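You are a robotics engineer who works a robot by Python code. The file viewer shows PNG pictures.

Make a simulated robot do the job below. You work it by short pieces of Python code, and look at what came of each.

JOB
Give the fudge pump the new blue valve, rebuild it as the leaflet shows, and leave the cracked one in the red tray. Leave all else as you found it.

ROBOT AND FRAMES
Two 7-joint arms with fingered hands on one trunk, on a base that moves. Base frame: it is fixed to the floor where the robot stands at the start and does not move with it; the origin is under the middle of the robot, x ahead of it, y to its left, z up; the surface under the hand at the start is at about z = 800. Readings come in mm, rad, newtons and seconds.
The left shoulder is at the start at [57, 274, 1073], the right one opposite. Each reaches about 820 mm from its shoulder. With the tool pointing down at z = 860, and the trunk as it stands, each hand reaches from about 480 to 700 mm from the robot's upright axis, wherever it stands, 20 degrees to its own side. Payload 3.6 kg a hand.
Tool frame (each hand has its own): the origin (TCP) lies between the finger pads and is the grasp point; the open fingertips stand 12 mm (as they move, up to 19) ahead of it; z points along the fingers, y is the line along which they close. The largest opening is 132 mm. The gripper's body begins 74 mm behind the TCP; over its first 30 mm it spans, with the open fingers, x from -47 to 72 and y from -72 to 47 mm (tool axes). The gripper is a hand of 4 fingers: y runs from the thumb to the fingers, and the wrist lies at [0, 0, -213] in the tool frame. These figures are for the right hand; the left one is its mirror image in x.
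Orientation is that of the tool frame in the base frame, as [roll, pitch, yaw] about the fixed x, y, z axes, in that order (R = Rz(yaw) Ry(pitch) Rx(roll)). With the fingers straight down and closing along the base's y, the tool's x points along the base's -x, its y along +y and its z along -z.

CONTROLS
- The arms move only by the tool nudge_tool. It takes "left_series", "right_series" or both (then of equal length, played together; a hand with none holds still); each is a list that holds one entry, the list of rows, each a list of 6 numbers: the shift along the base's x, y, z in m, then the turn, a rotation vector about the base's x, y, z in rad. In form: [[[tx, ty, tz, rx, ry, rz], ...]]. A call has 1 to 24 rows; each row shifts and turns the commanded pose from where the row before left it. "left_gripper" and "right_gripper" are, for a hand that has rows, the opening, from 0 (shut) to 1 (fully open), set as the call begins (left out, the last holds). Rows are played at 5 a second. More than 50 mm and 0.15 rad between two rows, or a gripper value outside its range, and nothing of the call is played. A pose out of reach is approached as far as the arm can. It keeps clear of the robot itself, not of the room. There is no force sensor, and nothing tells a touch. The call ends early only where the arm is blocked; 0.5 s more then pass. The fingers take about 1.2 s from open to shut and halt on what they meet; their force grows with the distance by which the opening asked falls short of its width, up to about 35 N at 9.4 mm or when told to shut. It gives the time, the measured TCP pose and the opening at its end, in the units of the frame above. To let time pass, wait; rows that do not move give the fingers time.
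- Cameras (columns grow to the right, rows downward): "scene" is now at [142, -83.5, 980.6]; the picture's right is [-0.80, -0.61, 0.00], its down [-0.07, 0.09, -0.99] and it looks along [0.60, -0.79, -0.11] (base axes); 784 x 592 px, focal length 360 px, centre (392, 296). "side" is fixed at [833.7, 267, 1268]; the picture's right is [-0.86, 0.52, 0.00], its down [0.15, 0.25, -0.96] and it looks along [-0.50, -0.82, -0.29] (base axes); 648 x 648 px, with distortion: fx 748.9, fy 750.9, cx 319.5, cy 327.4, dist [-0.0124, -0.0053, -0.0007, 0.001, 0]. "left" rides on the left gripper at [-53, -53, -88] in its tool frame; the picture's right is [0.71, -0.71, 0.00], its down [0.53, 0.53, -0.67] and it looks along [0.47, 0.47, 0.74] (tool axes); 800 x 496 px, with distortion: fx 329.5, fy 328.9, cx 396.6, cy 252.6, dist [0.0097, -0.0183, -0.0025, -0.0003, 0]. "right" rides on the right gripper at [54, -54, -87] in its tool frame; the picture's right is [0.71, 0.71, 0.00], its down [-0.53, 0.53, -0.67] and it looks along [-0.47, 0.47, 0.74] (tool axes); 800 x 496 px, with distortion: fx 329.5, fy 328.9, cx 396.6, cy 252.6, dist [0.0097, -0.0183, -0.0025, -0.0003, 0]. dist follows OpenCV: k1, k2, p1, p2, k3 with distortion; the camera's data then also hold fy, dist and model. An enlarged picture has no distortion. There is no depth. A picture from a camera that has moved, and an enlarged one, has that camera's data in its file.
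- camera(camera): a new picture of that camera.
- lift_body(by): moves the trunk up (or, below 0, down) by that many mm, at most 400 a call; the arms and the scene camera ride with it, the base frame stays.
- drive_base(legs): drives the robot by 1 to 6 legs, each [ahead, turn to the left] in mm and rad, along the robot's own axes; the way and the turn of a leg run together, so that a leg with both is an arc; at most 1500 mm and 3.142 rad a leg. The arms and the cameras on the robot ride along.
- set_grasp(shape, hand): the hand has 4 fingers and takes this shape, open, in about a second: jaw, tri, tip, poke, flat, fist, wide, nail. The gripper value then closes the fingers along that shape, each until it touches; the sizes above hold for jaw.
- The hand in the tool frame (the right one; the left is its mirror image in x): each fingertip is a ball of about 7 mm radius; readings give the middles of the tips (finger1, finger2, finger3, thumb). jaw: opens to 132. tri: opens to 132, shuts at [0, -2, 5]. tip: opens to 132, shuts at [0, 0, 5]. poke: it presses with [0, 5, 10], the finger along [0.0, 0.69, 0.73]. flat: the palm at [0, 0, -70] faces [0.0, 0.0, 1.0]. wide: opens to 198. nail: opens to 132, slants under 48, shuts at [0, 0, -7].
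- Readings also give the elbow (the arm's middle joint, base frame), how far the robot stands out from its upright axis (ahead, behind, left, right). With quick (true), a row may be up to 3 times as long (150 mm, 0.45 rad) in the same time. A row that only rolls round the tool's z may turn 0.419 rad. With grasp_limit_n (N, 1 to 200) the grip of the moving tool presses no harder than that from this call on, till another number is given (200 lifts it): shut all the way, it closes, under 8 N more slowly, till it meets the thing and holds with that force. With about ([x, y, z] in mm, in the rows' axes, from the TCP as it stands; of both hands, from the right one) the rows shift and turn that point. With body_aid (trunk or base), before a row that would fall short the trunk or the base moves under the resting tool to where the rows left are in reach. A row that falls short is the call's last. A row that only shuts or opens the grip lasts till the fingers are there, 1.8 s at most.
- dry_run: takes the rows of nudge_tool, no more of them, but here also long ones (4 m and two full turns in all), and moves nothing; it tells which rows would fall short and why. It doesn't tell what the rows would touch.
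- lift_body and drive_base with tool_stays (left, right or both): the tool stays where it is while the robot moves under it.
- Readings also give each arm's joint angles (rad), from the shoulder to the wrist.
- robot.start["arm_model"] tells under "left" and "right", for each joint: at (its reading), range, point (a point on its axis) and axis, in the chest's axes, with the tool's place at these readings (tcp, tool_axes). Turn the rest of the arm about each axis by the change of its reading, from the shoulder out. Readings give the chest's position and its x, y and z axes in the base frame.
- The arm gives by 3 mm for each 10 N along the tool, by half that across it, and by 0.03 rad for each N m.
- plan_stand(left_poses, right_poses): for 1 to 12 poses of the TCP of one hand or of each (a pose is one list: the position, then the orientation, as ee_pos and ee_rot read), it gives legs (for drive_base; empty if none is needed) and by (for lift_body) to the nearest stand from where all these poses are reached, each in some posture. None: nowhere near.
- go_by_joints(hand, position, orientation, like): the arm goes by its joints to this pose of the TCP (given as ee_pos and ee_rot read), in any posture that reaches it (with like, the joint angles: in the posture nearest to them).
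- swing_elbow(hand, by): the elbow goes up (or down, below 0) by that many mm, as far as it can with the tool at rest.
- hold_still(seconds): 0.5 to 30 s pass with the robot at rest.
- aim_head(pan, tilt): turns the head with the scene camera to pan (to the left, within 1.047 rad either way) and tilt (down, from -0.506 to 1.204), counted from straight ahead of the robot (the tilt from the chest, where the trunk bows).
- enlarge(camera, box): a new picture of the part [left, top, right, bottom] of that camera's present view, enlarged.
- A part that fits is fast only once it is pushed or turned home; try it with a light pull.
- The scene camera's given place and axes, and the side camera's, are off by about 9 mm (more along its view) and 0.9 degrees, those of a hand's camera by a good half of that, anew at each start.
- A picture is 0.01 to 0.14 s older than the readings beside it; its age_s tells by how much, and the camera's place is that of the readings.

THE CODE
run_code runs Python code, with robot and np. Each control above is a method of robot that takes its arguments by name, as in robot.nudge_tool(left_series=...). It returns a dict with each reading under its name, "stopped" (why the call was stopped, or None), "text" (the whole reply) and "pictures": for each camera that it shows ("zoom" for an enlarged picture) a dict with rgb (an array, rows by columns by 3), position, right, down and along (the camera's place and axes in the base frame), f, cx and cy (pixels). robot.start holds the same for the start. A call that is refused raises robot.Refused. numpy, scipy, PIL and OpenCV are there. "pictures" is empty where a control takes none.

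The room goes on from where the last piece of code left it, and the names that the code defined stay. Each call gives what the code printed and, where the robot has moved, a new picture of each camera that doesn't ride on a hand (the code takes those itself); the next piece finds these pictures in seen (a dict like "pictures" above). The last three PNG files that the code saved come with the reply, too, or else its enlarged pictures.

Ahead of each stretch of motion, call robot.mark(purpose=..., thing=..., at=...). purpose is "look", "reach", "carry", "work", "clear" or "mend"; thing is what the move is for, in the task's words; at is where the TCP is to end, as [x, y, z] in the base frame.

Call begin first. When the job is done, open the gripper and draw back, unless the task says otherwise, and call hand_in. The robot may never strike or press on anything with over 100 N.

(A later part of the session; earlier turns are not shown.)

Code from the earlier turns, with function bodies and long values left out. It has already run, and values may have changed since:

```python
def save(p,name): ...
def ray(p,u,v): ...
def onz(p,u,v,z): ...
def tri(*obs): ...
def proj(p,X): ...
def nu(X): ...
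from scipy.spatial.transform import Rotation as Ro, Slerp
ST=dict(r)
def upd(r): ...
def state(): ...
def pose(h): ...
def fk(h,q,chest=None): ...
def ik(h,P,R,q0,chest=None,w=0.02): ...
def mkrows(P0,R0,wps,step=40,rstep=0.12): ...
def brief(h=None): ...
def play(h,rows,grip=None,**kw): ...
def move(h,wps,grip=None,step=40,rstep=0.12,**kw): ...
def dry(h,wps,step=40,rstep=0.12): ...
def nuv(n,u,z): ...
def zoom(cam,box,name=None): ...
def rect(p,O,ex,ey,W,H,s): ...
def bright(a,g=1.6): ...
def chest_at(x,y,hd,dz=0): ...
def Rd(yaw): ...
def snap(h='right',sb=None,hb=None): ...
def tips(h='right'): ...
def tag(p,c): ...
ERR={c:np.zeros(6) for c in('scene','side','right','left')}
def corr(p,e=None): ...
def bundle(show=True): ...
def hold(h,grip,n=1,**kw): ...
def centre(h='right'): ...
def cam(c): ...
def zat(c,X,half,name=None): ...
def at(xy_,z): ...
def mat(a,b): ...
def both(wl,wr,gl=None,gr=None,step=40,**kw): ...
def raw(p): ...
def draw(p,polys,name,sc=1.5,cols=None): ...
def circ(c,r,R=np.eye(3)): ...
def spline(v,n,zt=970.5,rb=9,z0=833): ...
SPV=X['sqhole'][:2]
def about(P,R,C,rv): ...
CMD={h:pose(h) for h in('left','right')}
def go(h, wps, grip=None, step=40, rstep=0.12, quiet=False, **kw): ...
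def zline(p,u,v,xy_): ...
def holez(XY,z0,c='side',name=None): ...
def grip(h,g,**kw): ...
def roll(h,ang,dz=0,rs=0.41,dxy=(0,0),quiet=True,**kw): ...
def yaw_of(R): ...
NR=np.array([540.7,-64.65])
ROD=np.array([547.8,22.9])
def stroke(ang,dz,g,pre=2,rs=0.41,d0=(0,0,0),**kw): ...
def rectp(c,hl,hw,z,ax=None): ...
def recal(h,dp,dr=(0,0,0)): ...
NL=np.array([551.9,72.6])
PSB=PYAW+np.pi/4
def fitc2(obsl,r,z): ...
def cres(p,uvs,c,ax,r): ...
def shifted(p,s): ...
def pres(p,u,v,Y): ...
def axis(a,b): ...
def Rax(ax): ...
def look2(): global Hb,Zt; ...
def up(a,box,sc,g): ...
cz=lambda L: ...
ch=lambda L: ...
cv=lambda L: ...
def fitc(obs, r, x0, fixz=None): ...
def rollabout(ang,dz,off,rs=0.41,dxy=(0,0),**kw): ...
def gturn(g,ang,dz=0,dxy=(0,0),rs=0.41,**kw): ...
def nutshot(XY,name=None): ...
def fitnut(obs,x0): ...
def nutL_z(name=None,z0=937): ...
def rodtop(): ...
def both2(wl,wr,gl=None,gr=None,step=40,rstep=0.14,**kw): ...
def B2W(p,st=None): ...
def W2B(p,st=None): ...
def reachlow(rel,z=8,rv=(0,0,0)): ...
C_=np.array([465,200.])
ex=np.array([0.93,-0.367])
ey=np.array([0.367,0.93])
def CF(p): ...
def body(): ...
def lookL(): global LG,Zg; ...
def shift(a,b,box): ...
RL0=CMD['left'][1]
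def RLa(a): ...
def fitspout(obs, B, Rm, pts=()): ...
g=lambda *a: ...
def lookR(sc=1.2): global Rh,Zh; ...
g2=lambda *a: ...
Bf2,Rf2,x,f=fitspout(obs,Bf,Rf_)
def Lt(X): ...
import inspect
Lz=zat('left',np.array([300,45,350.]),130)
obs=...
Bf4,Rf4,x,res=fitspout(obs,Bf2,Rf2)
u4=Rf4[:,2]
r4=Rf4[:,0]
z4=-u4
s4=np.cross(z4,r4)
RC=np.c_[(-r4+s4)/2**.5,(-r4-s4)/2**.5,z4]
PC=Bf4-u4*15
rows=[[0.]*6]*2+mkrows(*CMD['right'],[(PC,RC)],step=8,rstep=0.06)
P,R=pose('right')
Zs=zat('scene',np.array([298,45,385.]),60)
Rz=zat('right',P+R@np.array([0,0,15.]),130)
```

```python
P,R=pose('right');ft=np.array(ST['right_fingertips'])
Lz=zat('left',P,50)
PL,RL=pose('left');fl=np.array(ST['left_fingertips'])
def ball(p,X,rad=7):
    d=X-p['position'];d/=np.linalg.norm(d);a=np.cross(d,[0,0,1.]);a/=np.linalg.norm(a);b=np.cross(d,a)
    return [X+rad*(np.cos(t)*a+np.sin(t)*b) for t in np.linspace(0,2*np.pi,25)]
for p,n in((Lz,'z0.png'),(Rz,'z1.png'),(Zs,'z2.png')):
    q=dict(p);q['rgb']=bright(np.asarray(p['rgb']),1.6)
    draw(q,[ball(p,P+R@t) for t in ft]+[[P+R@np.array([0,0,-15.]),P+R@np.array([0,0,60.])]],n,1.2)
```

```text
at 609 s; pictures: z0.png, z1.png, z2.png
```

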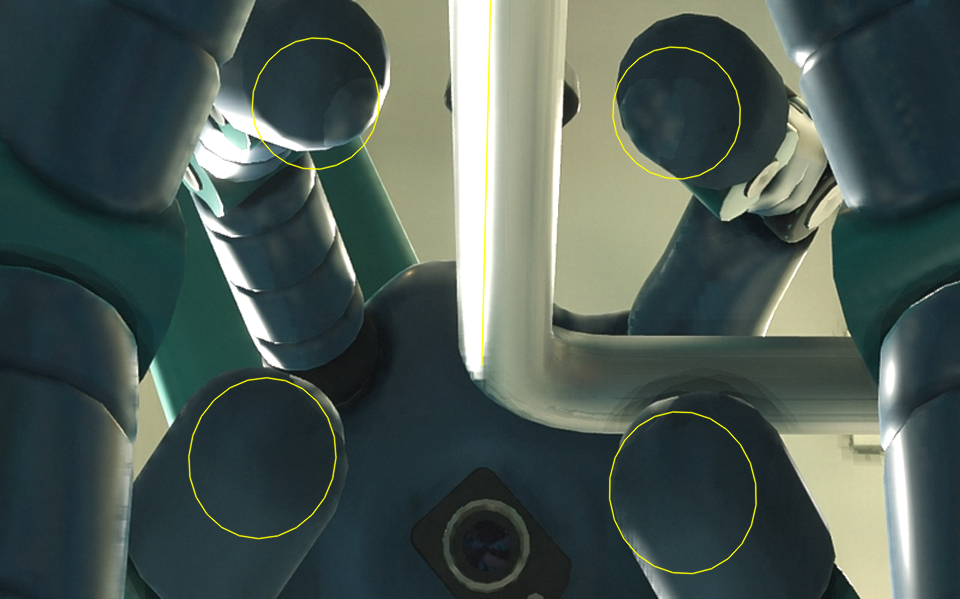

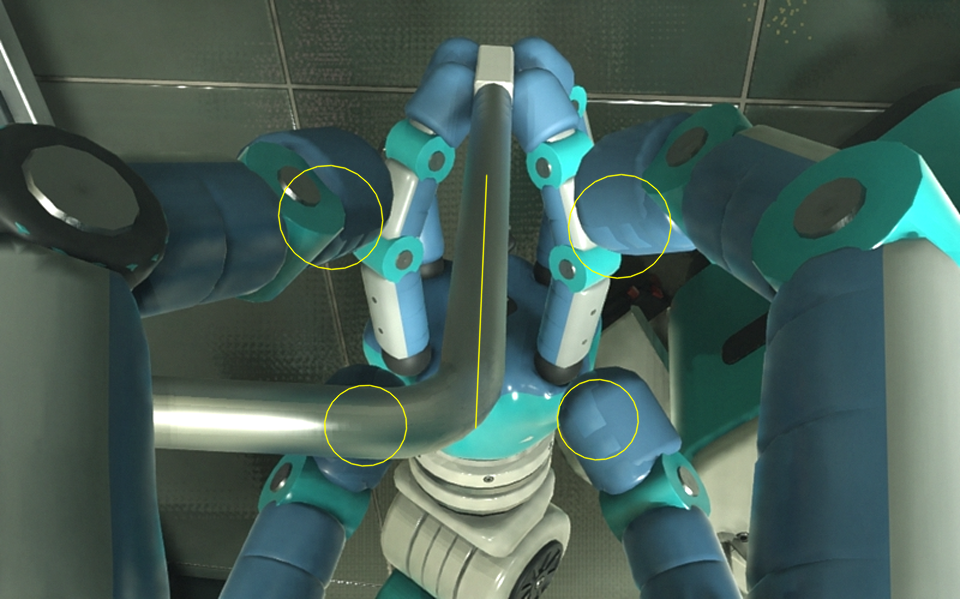

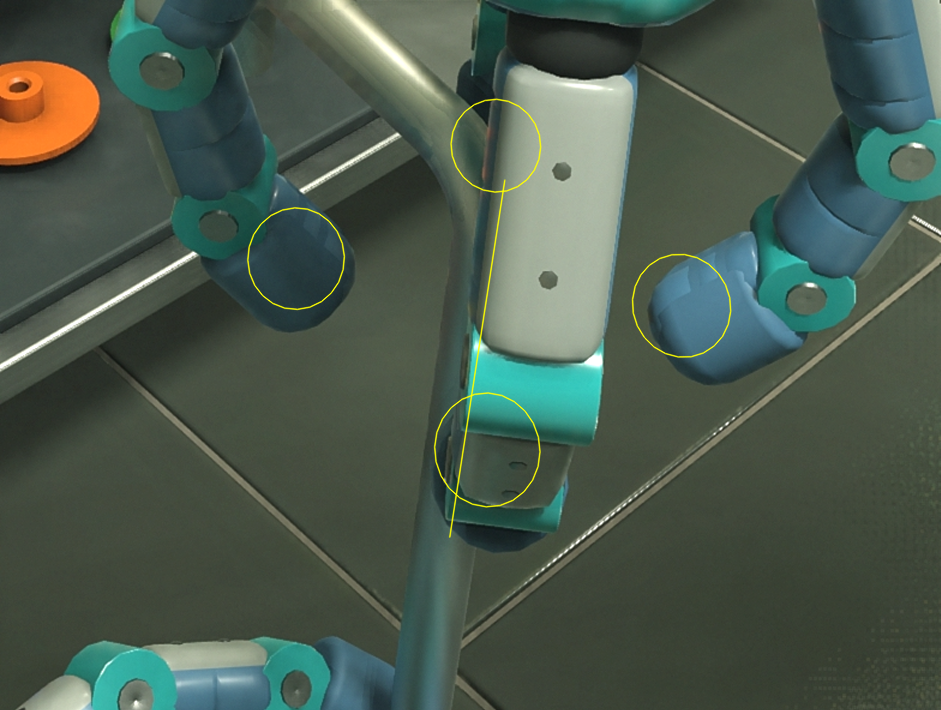

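```python
PC2=PC+r4*0.7+Rf4[:,1]*2.0
go('right',[(PC2,RC)])
r=hold('right',0,grasp_limit_n=12)
P,R=pose('right');print(ST['left_fingertips'])
Zs=zat('scene',np.array([298,45,360.]),85)
Rz=zat('right',P+R@np.array([0,0,15.]),130);Lz=zat('left',P,60)
for p,n in((Lz,'z0.png'),(Rz,'z1.png'),(Zs,'z2.png')):
    q=dict(p);q['rgb']=bright(np.asarray(p['rgb']),1.6)
    draw(q,[[P+R@np.array([0,0,-15.]),P+R@np.array([0,0,110.])]],n,1.2)
```

```text
right at [296.3  46.7 406.4] err [ 0.6 -0.3 -0.7] roterr(mrad) [1. 2. 5.] open 42.1 j7 1.883 t 609.7
right pos [296.2, 46.6, 406.2] rot [-3.057, 0.099, -2.746] open 5.5 q [1.7, 0.614, -1.368, 2.032, -1.997, 1.464, 1.883]
 tips [[8.9, 0.0, 5.3], [-0.6, 8.6, 4.6], [-10.0, -0.4, 4.9], [-0.4, -9.1, 5.4]] centre [296.8  46.6 406.3]
[[-12.0, 0.0, 4.4], [-0.1, 13.5, 4.1], [13.5, 0.3, 5.3], [-0.3, -12.8, 4.4]]
at 612 s; pictures: scene, side, z0.png, z1.png, z2.png
```

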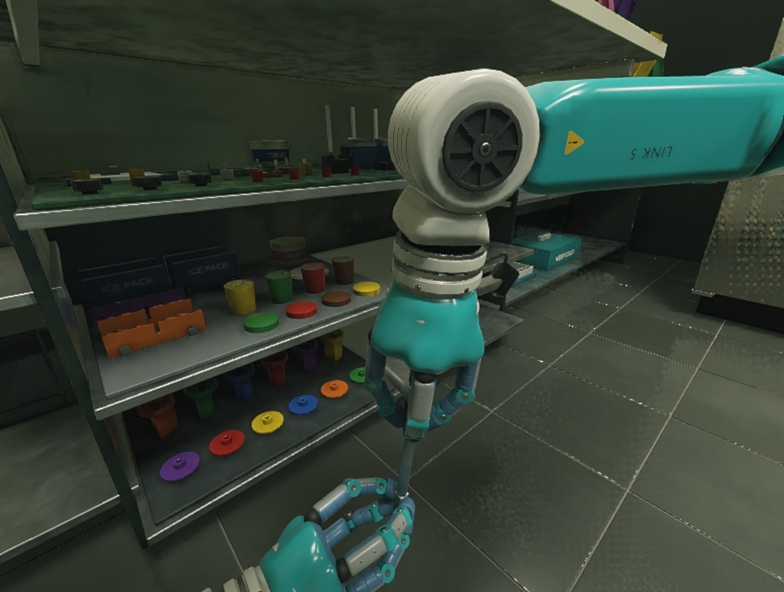

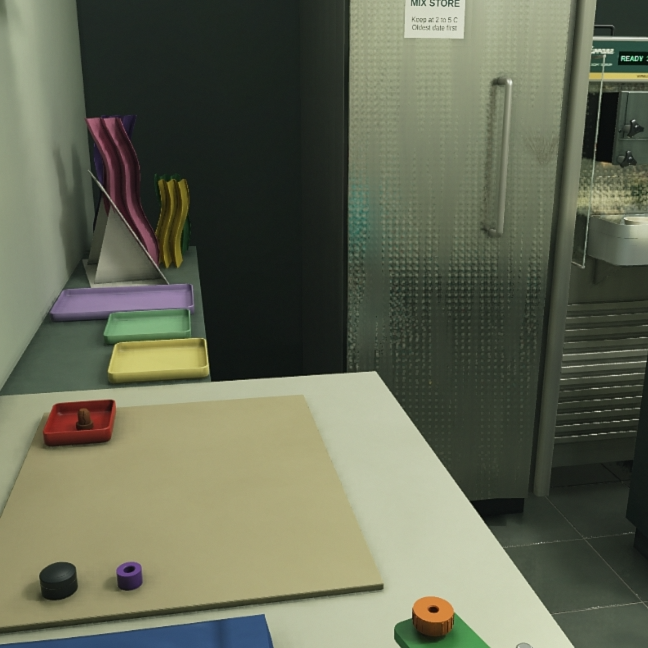

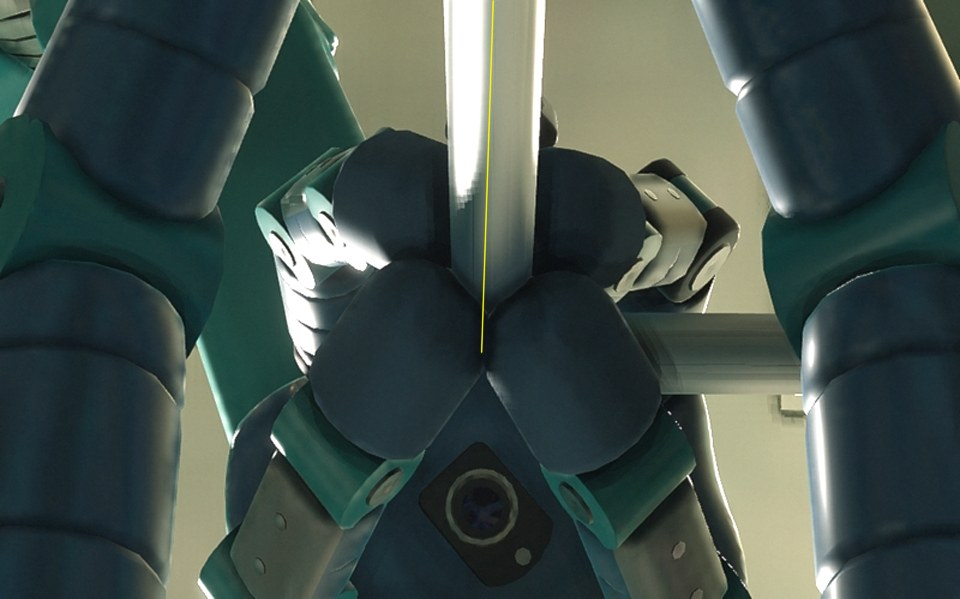

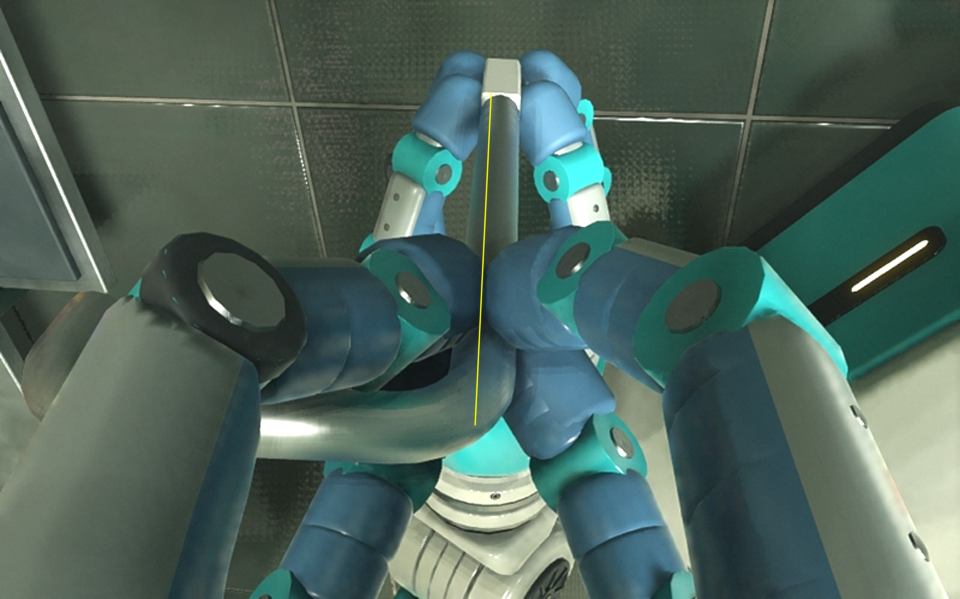

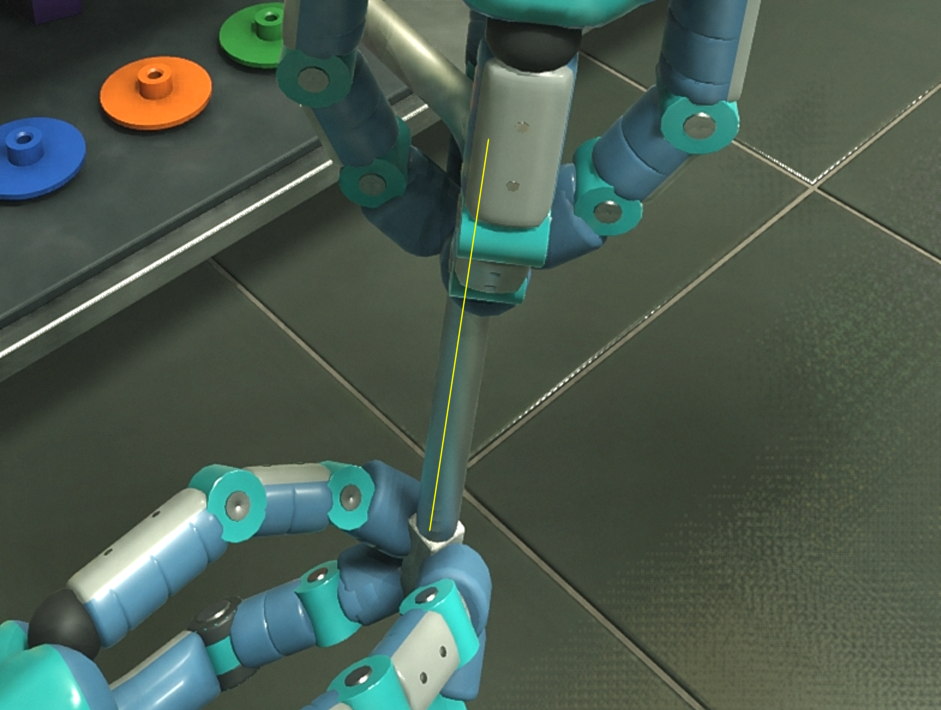

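```python
PL,RL=pose('left');P,R=pose('right')
print(W2B(PL),W2B(P),CF(PL),CF(P),ex,ey,C_)
body()
print(RL0.round(2))
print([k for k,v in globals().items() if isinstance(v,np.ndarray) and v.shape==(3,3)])
h_=ST['robot x, y, heading'][2]
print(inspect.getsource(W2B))
print(robot.start['arm_model']['left'])
```

```text
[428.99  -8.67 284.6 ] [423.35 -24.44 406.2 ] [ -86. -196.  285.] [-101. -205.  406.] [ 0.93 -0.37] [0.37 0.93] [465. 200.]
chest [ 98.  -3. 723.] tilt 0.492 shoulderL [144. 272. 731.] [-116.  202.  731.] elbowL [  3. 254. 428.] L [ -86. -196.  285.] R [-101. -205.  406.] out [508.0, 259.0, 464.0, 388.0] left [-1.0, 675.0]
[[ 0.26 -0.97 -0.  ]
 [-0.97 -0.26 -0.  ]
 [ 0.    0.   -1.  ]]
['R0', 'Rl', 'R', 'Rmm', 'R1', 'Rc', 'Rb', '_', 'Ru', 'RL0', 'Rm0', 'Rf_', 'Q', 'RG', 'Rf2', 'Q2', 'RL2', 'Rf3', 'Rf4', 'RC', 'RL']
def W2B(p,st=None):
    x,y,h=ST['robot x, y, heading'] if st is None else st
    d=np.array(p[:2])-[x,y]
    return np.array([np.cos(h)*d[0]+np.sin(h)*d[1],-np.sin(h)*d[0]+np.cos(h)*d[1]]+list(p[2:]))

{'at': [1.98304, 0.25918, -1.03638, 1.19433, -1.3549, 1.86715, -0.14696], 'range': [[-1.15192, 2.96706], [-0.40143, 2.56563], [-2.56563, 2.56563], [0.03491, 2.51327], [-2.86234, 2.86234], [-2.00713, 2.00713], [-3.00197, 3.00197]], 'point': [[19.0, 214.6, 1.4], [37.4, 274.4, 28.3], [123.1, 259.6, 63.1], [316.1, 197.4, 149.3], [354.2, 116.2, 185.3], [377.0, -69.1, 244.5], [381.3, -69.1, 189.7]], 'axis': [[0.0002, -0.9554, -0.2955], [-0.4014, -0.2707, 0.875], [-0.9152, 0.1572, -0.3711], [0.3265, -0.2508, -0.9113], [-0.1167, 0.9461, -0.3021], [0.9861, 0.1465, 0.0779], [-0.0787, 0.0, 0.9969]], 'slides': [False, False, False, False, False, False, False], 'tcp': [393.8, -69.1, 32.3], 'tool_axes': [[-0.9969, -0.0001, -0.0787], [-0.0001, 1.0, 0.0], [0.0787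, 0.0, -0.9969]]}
at 612 s; pictures: none, as the robot has not moved
```

```python
PL,RL=CMD['left']
P1=PL-RL[:,2]*55
robot.mark(purpose="clear",thing="spout",at=[float(v) for v in P1])
rows=[[0.]*6]*2+mkrows(PL,RL,[(P1,RL)],step=20)
r=play('left',rows,0.35);CMD['left']=(P1,RL)
P,R=pose('right');print(P,ST['right_fingertips'],pose('left')[0])
Zs=zat('scene',np.array([298,45,345.]),85)
Rz=zat('right',P+R@np.array([0,0,25.]),150);Lz=zat('left',P+R@np.array([0,0,70.]),200)
for p,n in((Lz,'z0.png'),(Rz,'z1.png'),(Zs,'z2.png')):
    q=dict(p);q['rgb']=bright(np.asarray(p['rgb']),1.6)
    draw(q,[[P+R@np.array([0,0,-15.]),P+R@np.array([0,0,135.])]],n,1.2)
```

```text
[296.3  46.6 406.2] [[8.9, 0.0, 5.3], [-0.6, 8.6, 4.6], [-10.0, -0.4, 4.9], [-0.4, -9.1, 5.4]] [337.3 101.1 281.8]
at 614 s; pictures: scene, side, z0.png, z1.png, z2.png
```

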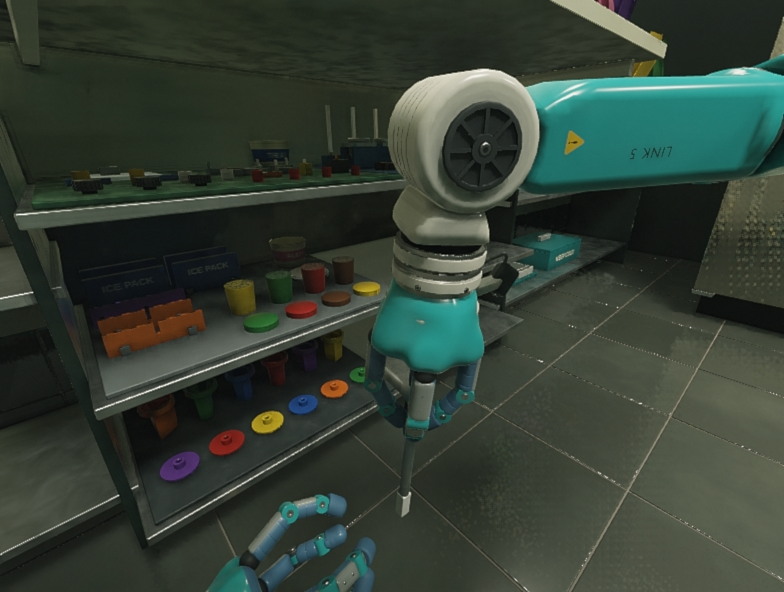

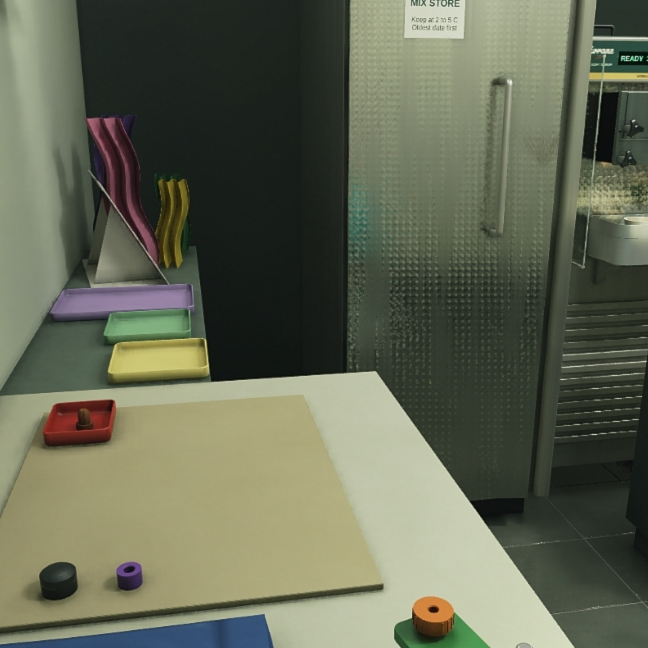

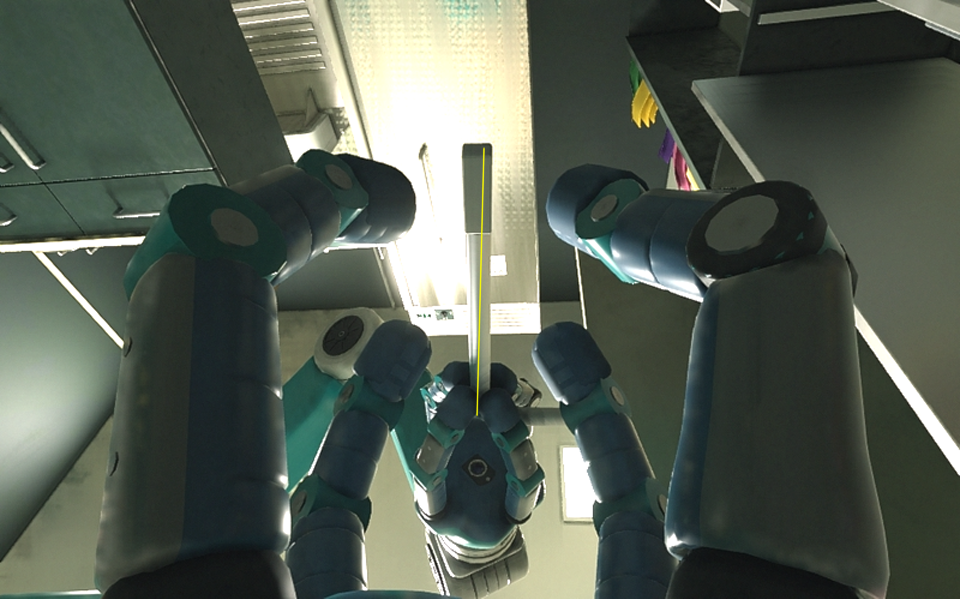

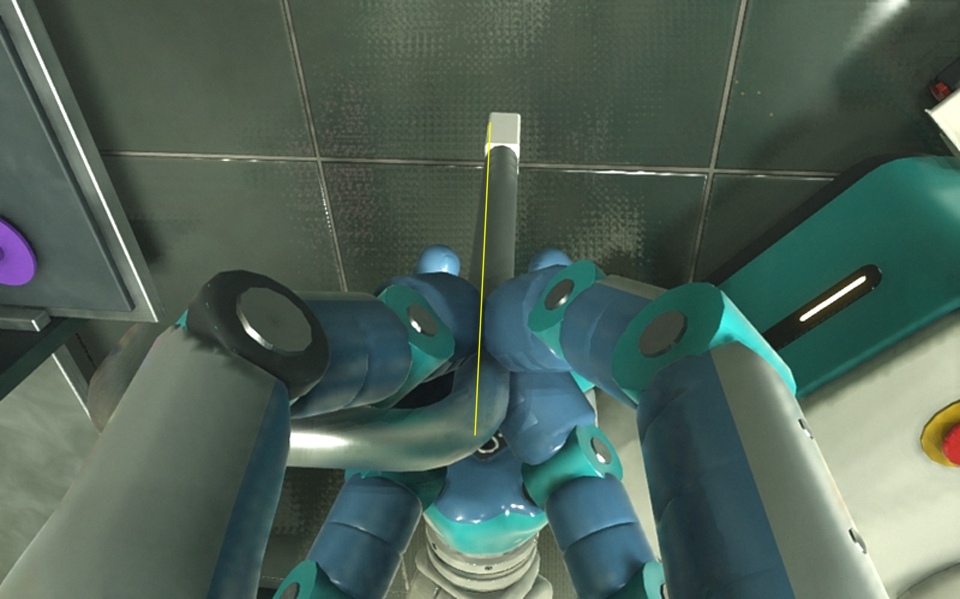

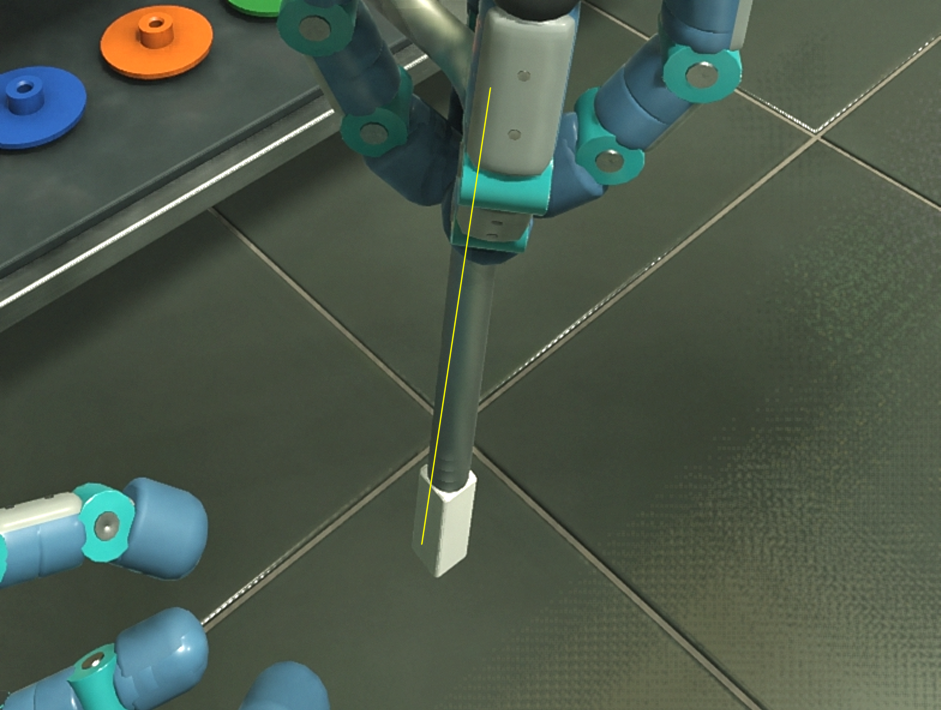

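```python
h_=ST['robot x, y, heading'][2]
print(yaw_of(RC),yaw_of(RL0),PSB)
psR0=yaw_of(RC)
psF=PSB+np.pi-(0.191-h_)
print(psF)
def rel(x,y,z):return B2W([x,y,z])
wr=[(rel(400,-100,470),Rd(psR0+0.5)),(rel(390,-170,580),Rd(psR0+1.3)),(rel(400,-190,700),Rd(psF))]
PL,RL=CMD['left']
def slerp(Ra,Rb,t):return Ro.from_rotvec(Ro.from_matrix(Rb@Ra.T).as_rotvec()*t).as_matrix()@Ra
wl=[(rel(355,130,290),slerp(RL,RL0,0.2)),(rel(320,300,300),slerp(RL,RL0,0.7)),(rel(300,420,400),RL0),(rel(300,420,640),RL0)]
for w in wl:print(CF(w[0]),CF(w[0]-w[1][:,2]*213))
for w in wr:print(CF(w[0]),CF(w[0]-w[1][:,2]*213))
def dry(h,wps,P0=None,R0=None):
    P0,R0=CMD[h] if P0 is None else (P0,R0)
    rows=mkrows(P0,R0,wps,90,0.35)
    r=robot.dry_run(**{h+'_series':[rows]});print(len(rows),r['text'][:700])
dry('left',wl);dry('right',wr)
```

```text
0.3843151099667437 -4.450923321918429 0.7039756609708758
2.5585683145606692
[-50. -43. 290.] [-38. 160. 351.]
[ 36. 107. 300.] [ 40. 206. 489.]
[100. 211. 400.] [100. 211. 613.]
[100. 211. 640.] [100. 211. 853.]
[-168. -246.  470.] [-168. -246.  683.]
[-222. -292.  580.] [-222. -292.  793.]
[-227. -314.  700.] [-227. -314.  913.]
10 every row is in reach
left fingertips at the last pose, as now bent (base frame): [[629.0, 388.0, 634.0], [607.0, 351.0, 634.0], [644.0, 330.0, 634.0], [665.0, 367.0, 634.0]]
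8 every row is in reach
right fingertips at the last pose, as now bent (base frame): [[146.0, -14.0, 694.0], [133.0, -16.0, 694.0], [130.0, -3.0, 694.0], [143.0, -1.0, 694.0]]
at 614 s; pictures: scene, side
```

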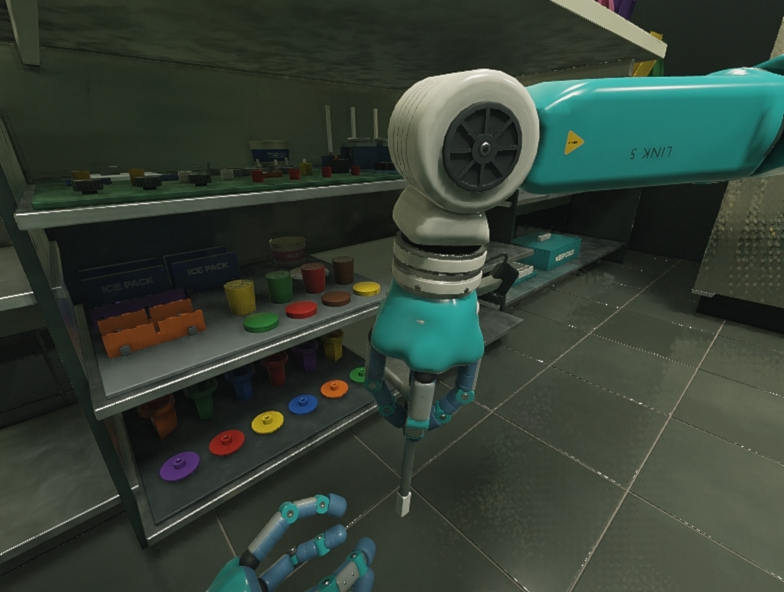

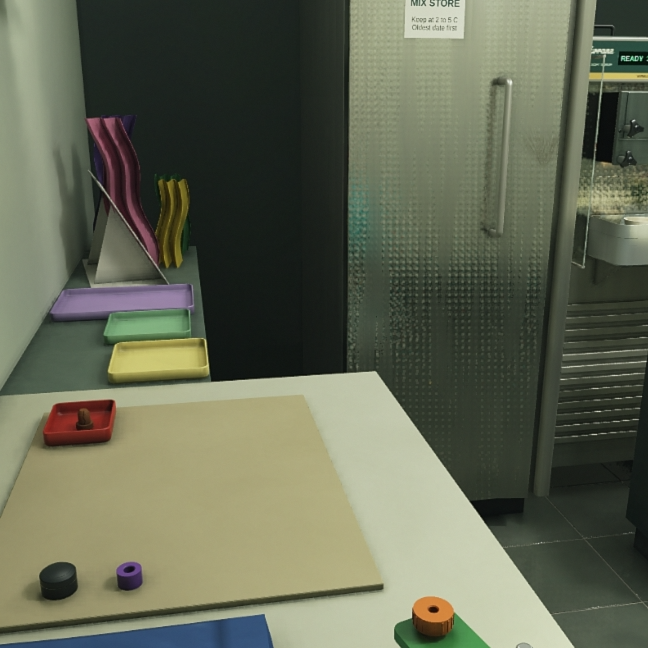

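```python
robot.mark(purpose="mend",thing="spout",at=[float(v) for v in wr[-1][0]])
r=both2(wl[:3],wr,gr=0.0,step=38,rstep=0.13,grasp_limit_n=18)
body();print(CF(ST['right_elbow']),ST['right_fingertips'],ST['left_joint angles'],ST['right_joint angles'])
P,R=pose('right');Rz=zat('right',P+R@np.array([0,0,25.]),150)
q=dict(Rz);q['rgb']=bright(np.asarray(Rz['rgb']),1.4);draw(q,[[P+R@np.array([0,0,-15.]),P+R@np.array([0,0,135.])]],'z0.png',1.2)
```

```text
left at [635.8 355.4 398.9] err [ 0.7 -4.1 -1.1] roterr [ 2. -4. -1.] open 47.3 t 618.6
right at [139.   -8.2 697.4] err [ 0.7  0.1 -2.6] roterr [ 1. -2.  5.] open 5.0 t 618.6
chest [ 98.  -3. 725.] tilt 0.489 shoulderL [144. 272. 733.] [-115.  202.  733.] elbowL [ 25. 485. 635.] L [102. 207. 399.] R [-227. -313.  697.] out [465.0, 258.0, 657.0, 532.0] left [-1.0, 675.0]
[-426. -503.  828.] [[8.8, 0.4, 3.5], [-0.6, 8.6, 4.6], [-9.6, 0.2, 6.1], [-0.4, -9.1, 5.4]] [-0.171, 1.236, 0.314, 2.449, -1.998, 1.536, 2.035] [2.143, 1.234, -0.934, 2.206, -1.044, 1.82, -0.511]
at 619 s; pictures: scene, side, z0.png
```

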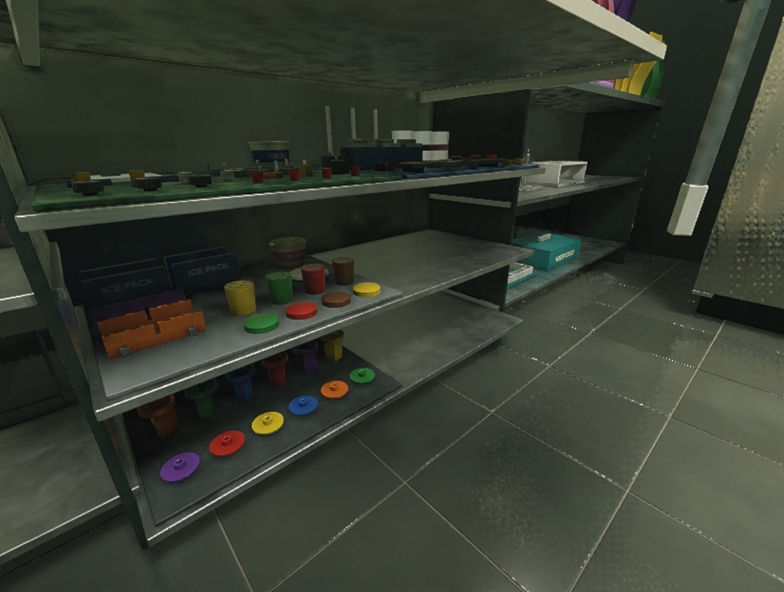

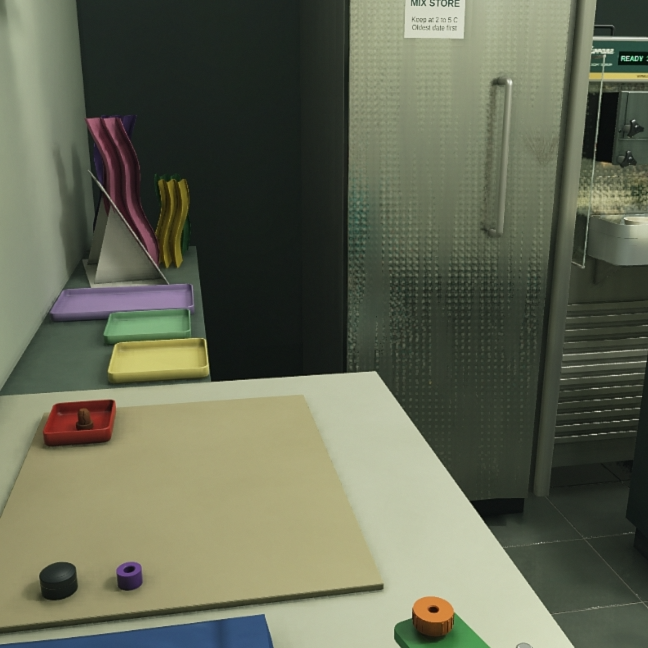

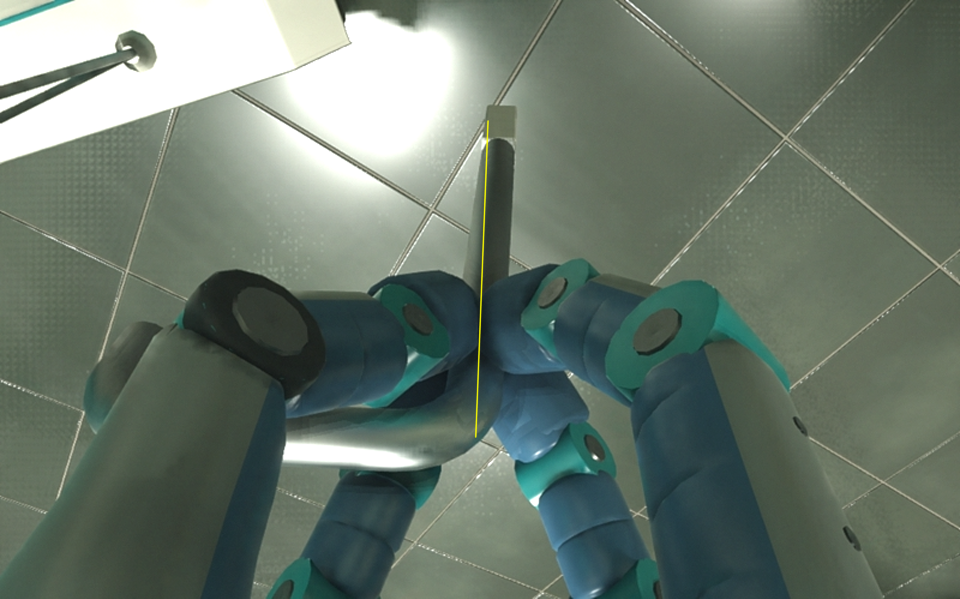

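```python
go('left',[(rel(330,370,640),RL0)],step=45)
body()
r=upd(robot.lift_body(by=395));print(r['text'][:300])
CMD['left']=pose('left');CMD['right']=pose('right')
body();print(CF(ST['right_elbow']),ST['right_fingertips'],ST['left_joint angles'],ST['right_joint angles'],ST['chest position'])
```

```text
left at [605.8 308.5 640.2] err [ 1.5 -1.5  0.2] roterr(mrad) [ 2. -4. -1.] open 47.3 j7 2.278 t 620.6
chest [ 98.  -3. 725.] tilt 0.489 shoulderL [144. 272. 733.] [-115.  202.  733.] elbowL [ 85. 437. 800.] L [ 91. 153. 640.] R [-227. -313.  697.] out [465.0, 258.0, 655.0, 532.0] left [-1.0, 675.0]
time: 626.1
left_ee_pos: [605.5, 307.1, 1033.2]
left_ee_rot: [-3.138, 0.007, -1.312]
left_opening: 47.3
left_shape: jaw
left_fingertips: [[-30.3, 0.3, 5.3], [0.7, 30.5, 4.9], [30.0, 0.3, 4.4], [0.1, -29.0, 5.3]]
left_joint angles: [-0.284, 2.278, 0.433, 2.103, -0.951, 1.272, 1.976]
left_elbow: [620.
chest [   6.   -3. 1118.] tilt 0.041 shoulderL [  44.  271. 1145.] [-191.  267. 1145.] elbowL [   2.  418. 1318.] L [  91.  151. 1033.] R [-227. -315. 1093.] out [447.0, 258.0, 594.0, 508.0] left [-396.0, 280.0]
[-459. -441. 1194.] [[8.8, 0.4, 3.5], [-0.6, 8.6, 4.6], [-9.6, 0.2, 6.1], [-0.4, -9.1, 5.4]] [-0.284, 2.278, 0.433, 2.103, -0.951, 1.272, 1.976] [1.559, 0.96, -0.853, 1.885, -1.288, 1.943, -0.752] [124.3, 427.0, 1118.3]
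at 626 s; pictures: scene, side
```

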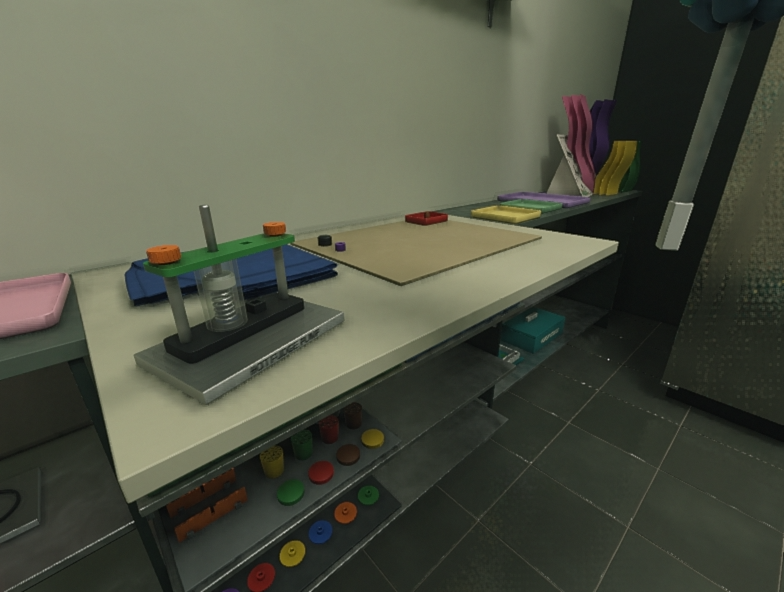

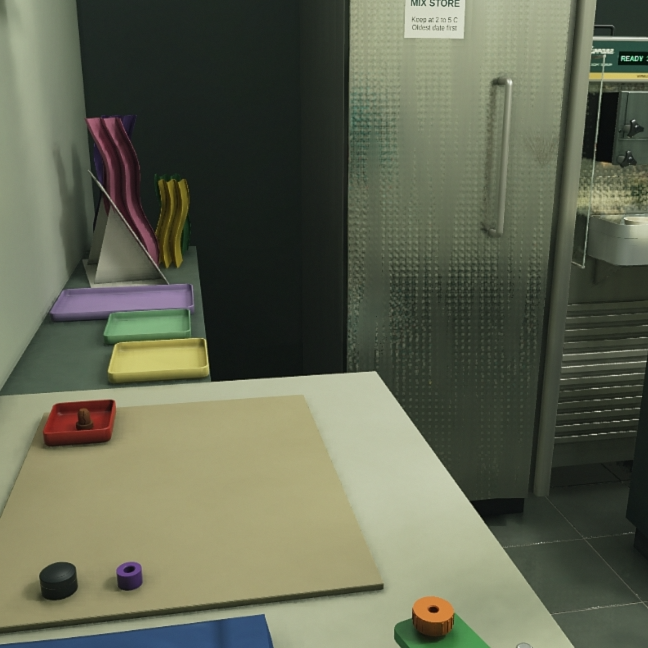

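```python
x,y,h=ST['robot x, y, heading'];tx,ty,th=116.3,-81.7,0.191
a=np.arctan2(ty-y,tx-x);d=np.hypot(tx-x,ty-y)
legs=[[0,float(a-h)],[float(d),0],[0,float(th-a)]];print(legs)
robot.mark(purpose="mend",thing="spout",at=[545,-192,1093])
r=upd(robot.drive_base(legs=legs));print(r['stopped'],ST['robot x, y, heading'],r.get('cut short'))
CMD['left']=pose('left');CMD['right']=pose('right')
print(pose('right')[0],yaw_of(pose('right')[1]),pose('left')[0],ST['right_fingertips'])
r=upd(robot.aim_head(pan=0,tilt=0.5))
```

```text
[[0, -0.4904927120129188], [516.0635716653521, 0], [0, 1.777492712012919]]
None [133.0, -142.1, 0.229] None
[ 568.7 -228.6 1091.7] -2.3955920609362327 [ 375.6  301.5 1033.3] [[8.8, 0.4, 3.5], [-0.6, 8.6, 4.6], [-9.6, 0.2, 6.1], [-0.4, -9.1, 5.4]]
at 637 s; pictures: scene, side
```

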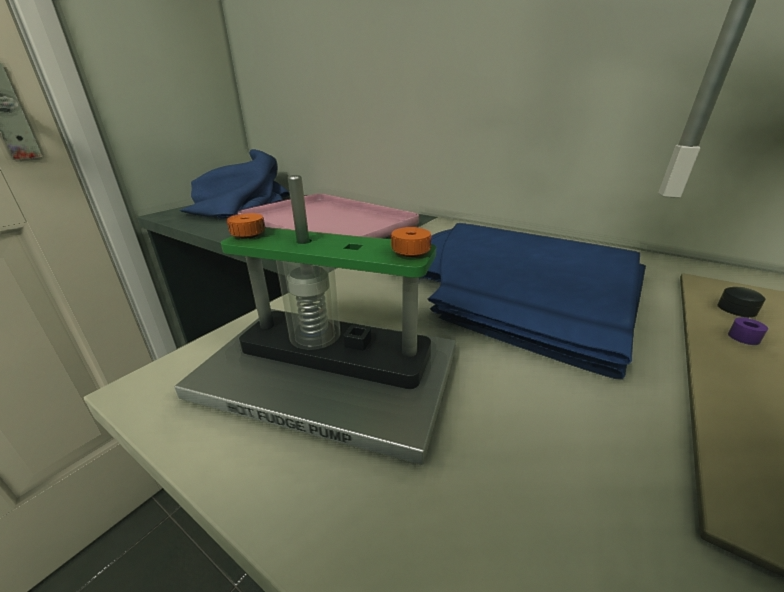

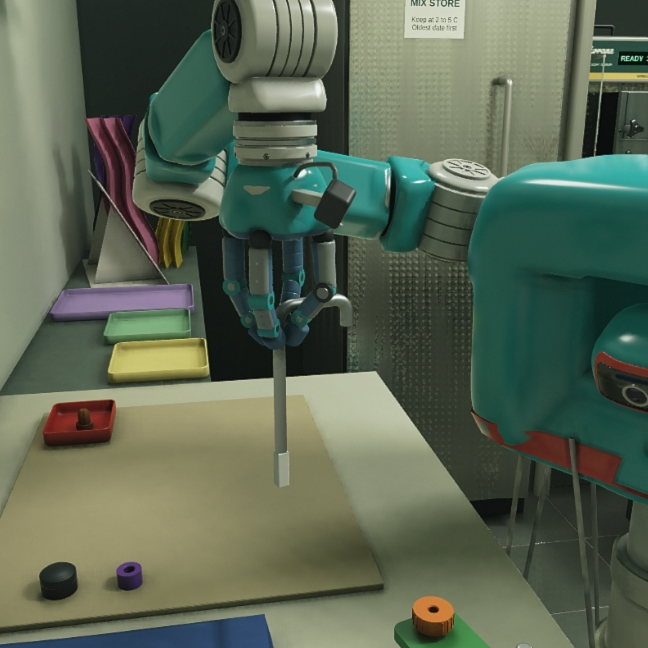

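```python
print(NR,NL,ROD,SPV,ERR)
Z1=zat('scene',np.array([546,0,915.]),75)
Z2=zat('side',np.array([545,-40,930.]),50)
def cir(c,z,rad,n=25):return [np.array([c[0]+rad*np.cos(t),c[1]+rad*np.sin(t),z]) for t in np.linspace(0,2*np.pi,n)]
ax=np.array([NL[0]-NR[0],NL[1]-NR[1],0]);ax/=np.linalg.norm(ax);bx=np.array([ax[1],-ax[0],0]);print(ax,bx)
def sq(c,z,hw):c=np.array([c[0],c[1],z]);return [c+hw*(a*ax+b*bx) for a,b in((1,1),(1,-1),(-1,-1),(-1,1),(1,1))]
HOLE=np.array([544.2,-20.0])
pl=[cir(NR,933.65,13),cir(NL,933.65,13),cir(ROD,968,4),sq(HOLE,918.7,6.25),sq(SPV,843,6)]
draw(Z1,pl,'z0.png',1.3);draw(Z2,pl,'z1.png',1.3)
```

```text
[540.7  -64.65] [551.9  72.6] [547.8  22.9] [544.15 -19.19] {'scene': array([ 5.31,  3.14, -4.87,  0.01,  0.  ,  0.01]), 'side': array([ 2.07,  1.63, 10.31, -0.01,  0.  , -0.  ]), 'right': array([ 2.49,  6.52,  0.62, -0.  ,  0.  , -0.  ]), 'left': array([ 0.6 ,  0.5 ,  1.59, -0.  , -0.  , -0.  ])}
[0.08 1.   0.  ] [ 1.   -0.08  0.  ]
at 637 s; pictures: z0.png, z1.png
```

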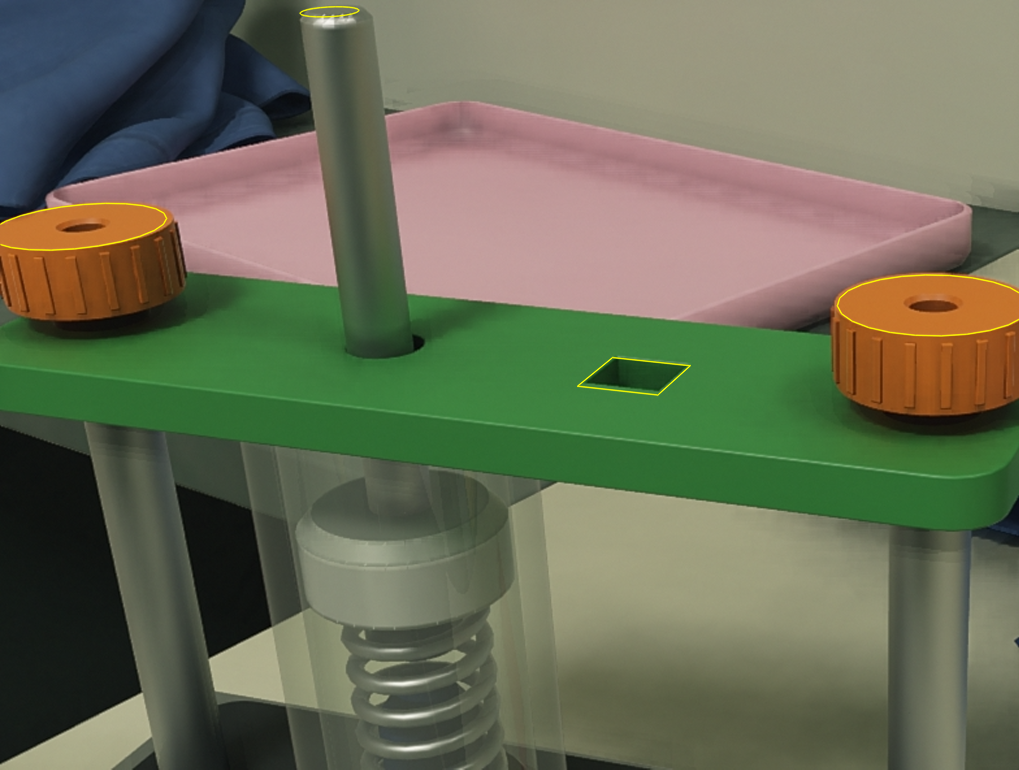

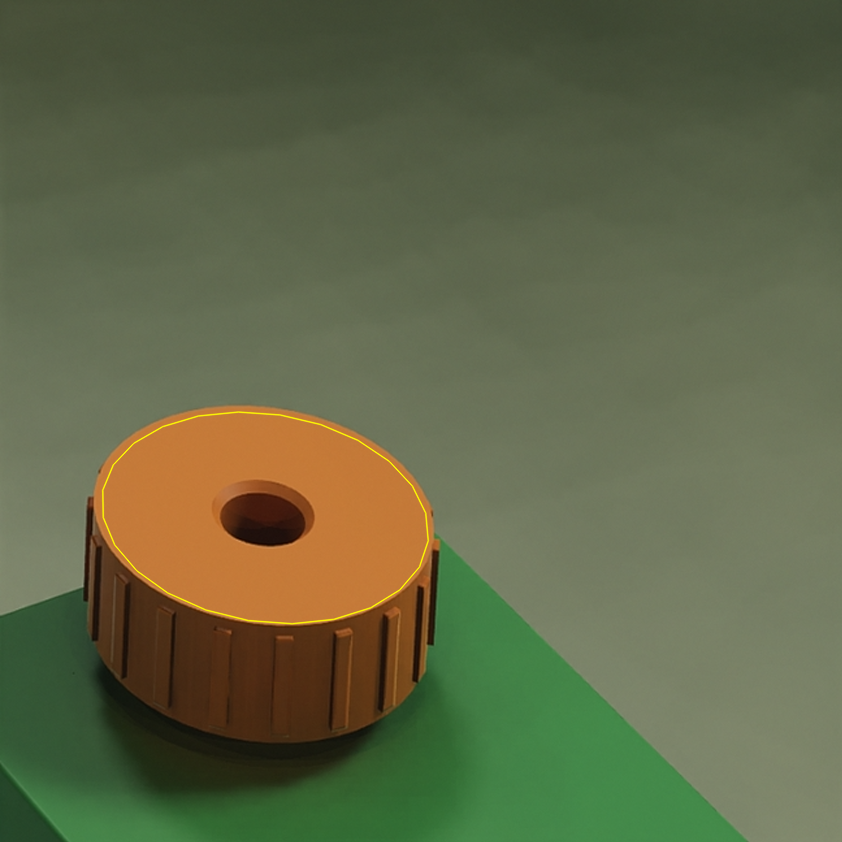

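```python
P,R=pose('right')
Sd=zat('side',P+np.array([0,0,-55.]),120)
Sc=zat('scene',P+np.array([0,0,-90.]),105)
Rz=zat('right',P+R@np.array([0,0,60.]),110)
for p,n in((Sd,'z0.png'),(Sc,'z1.png'),(Rz,'z2.png')):
    q=dict(p);q['rgb']=bright(np.asarray(p['rgb']),1.4)
    draw(q,[[P+R@np.array([0,0,-15.]),P+R@np.array([0,0,135.])]],n,1.2)
```

```text
at 637 s; pictures: z0.png, z1.png, z2.png
```

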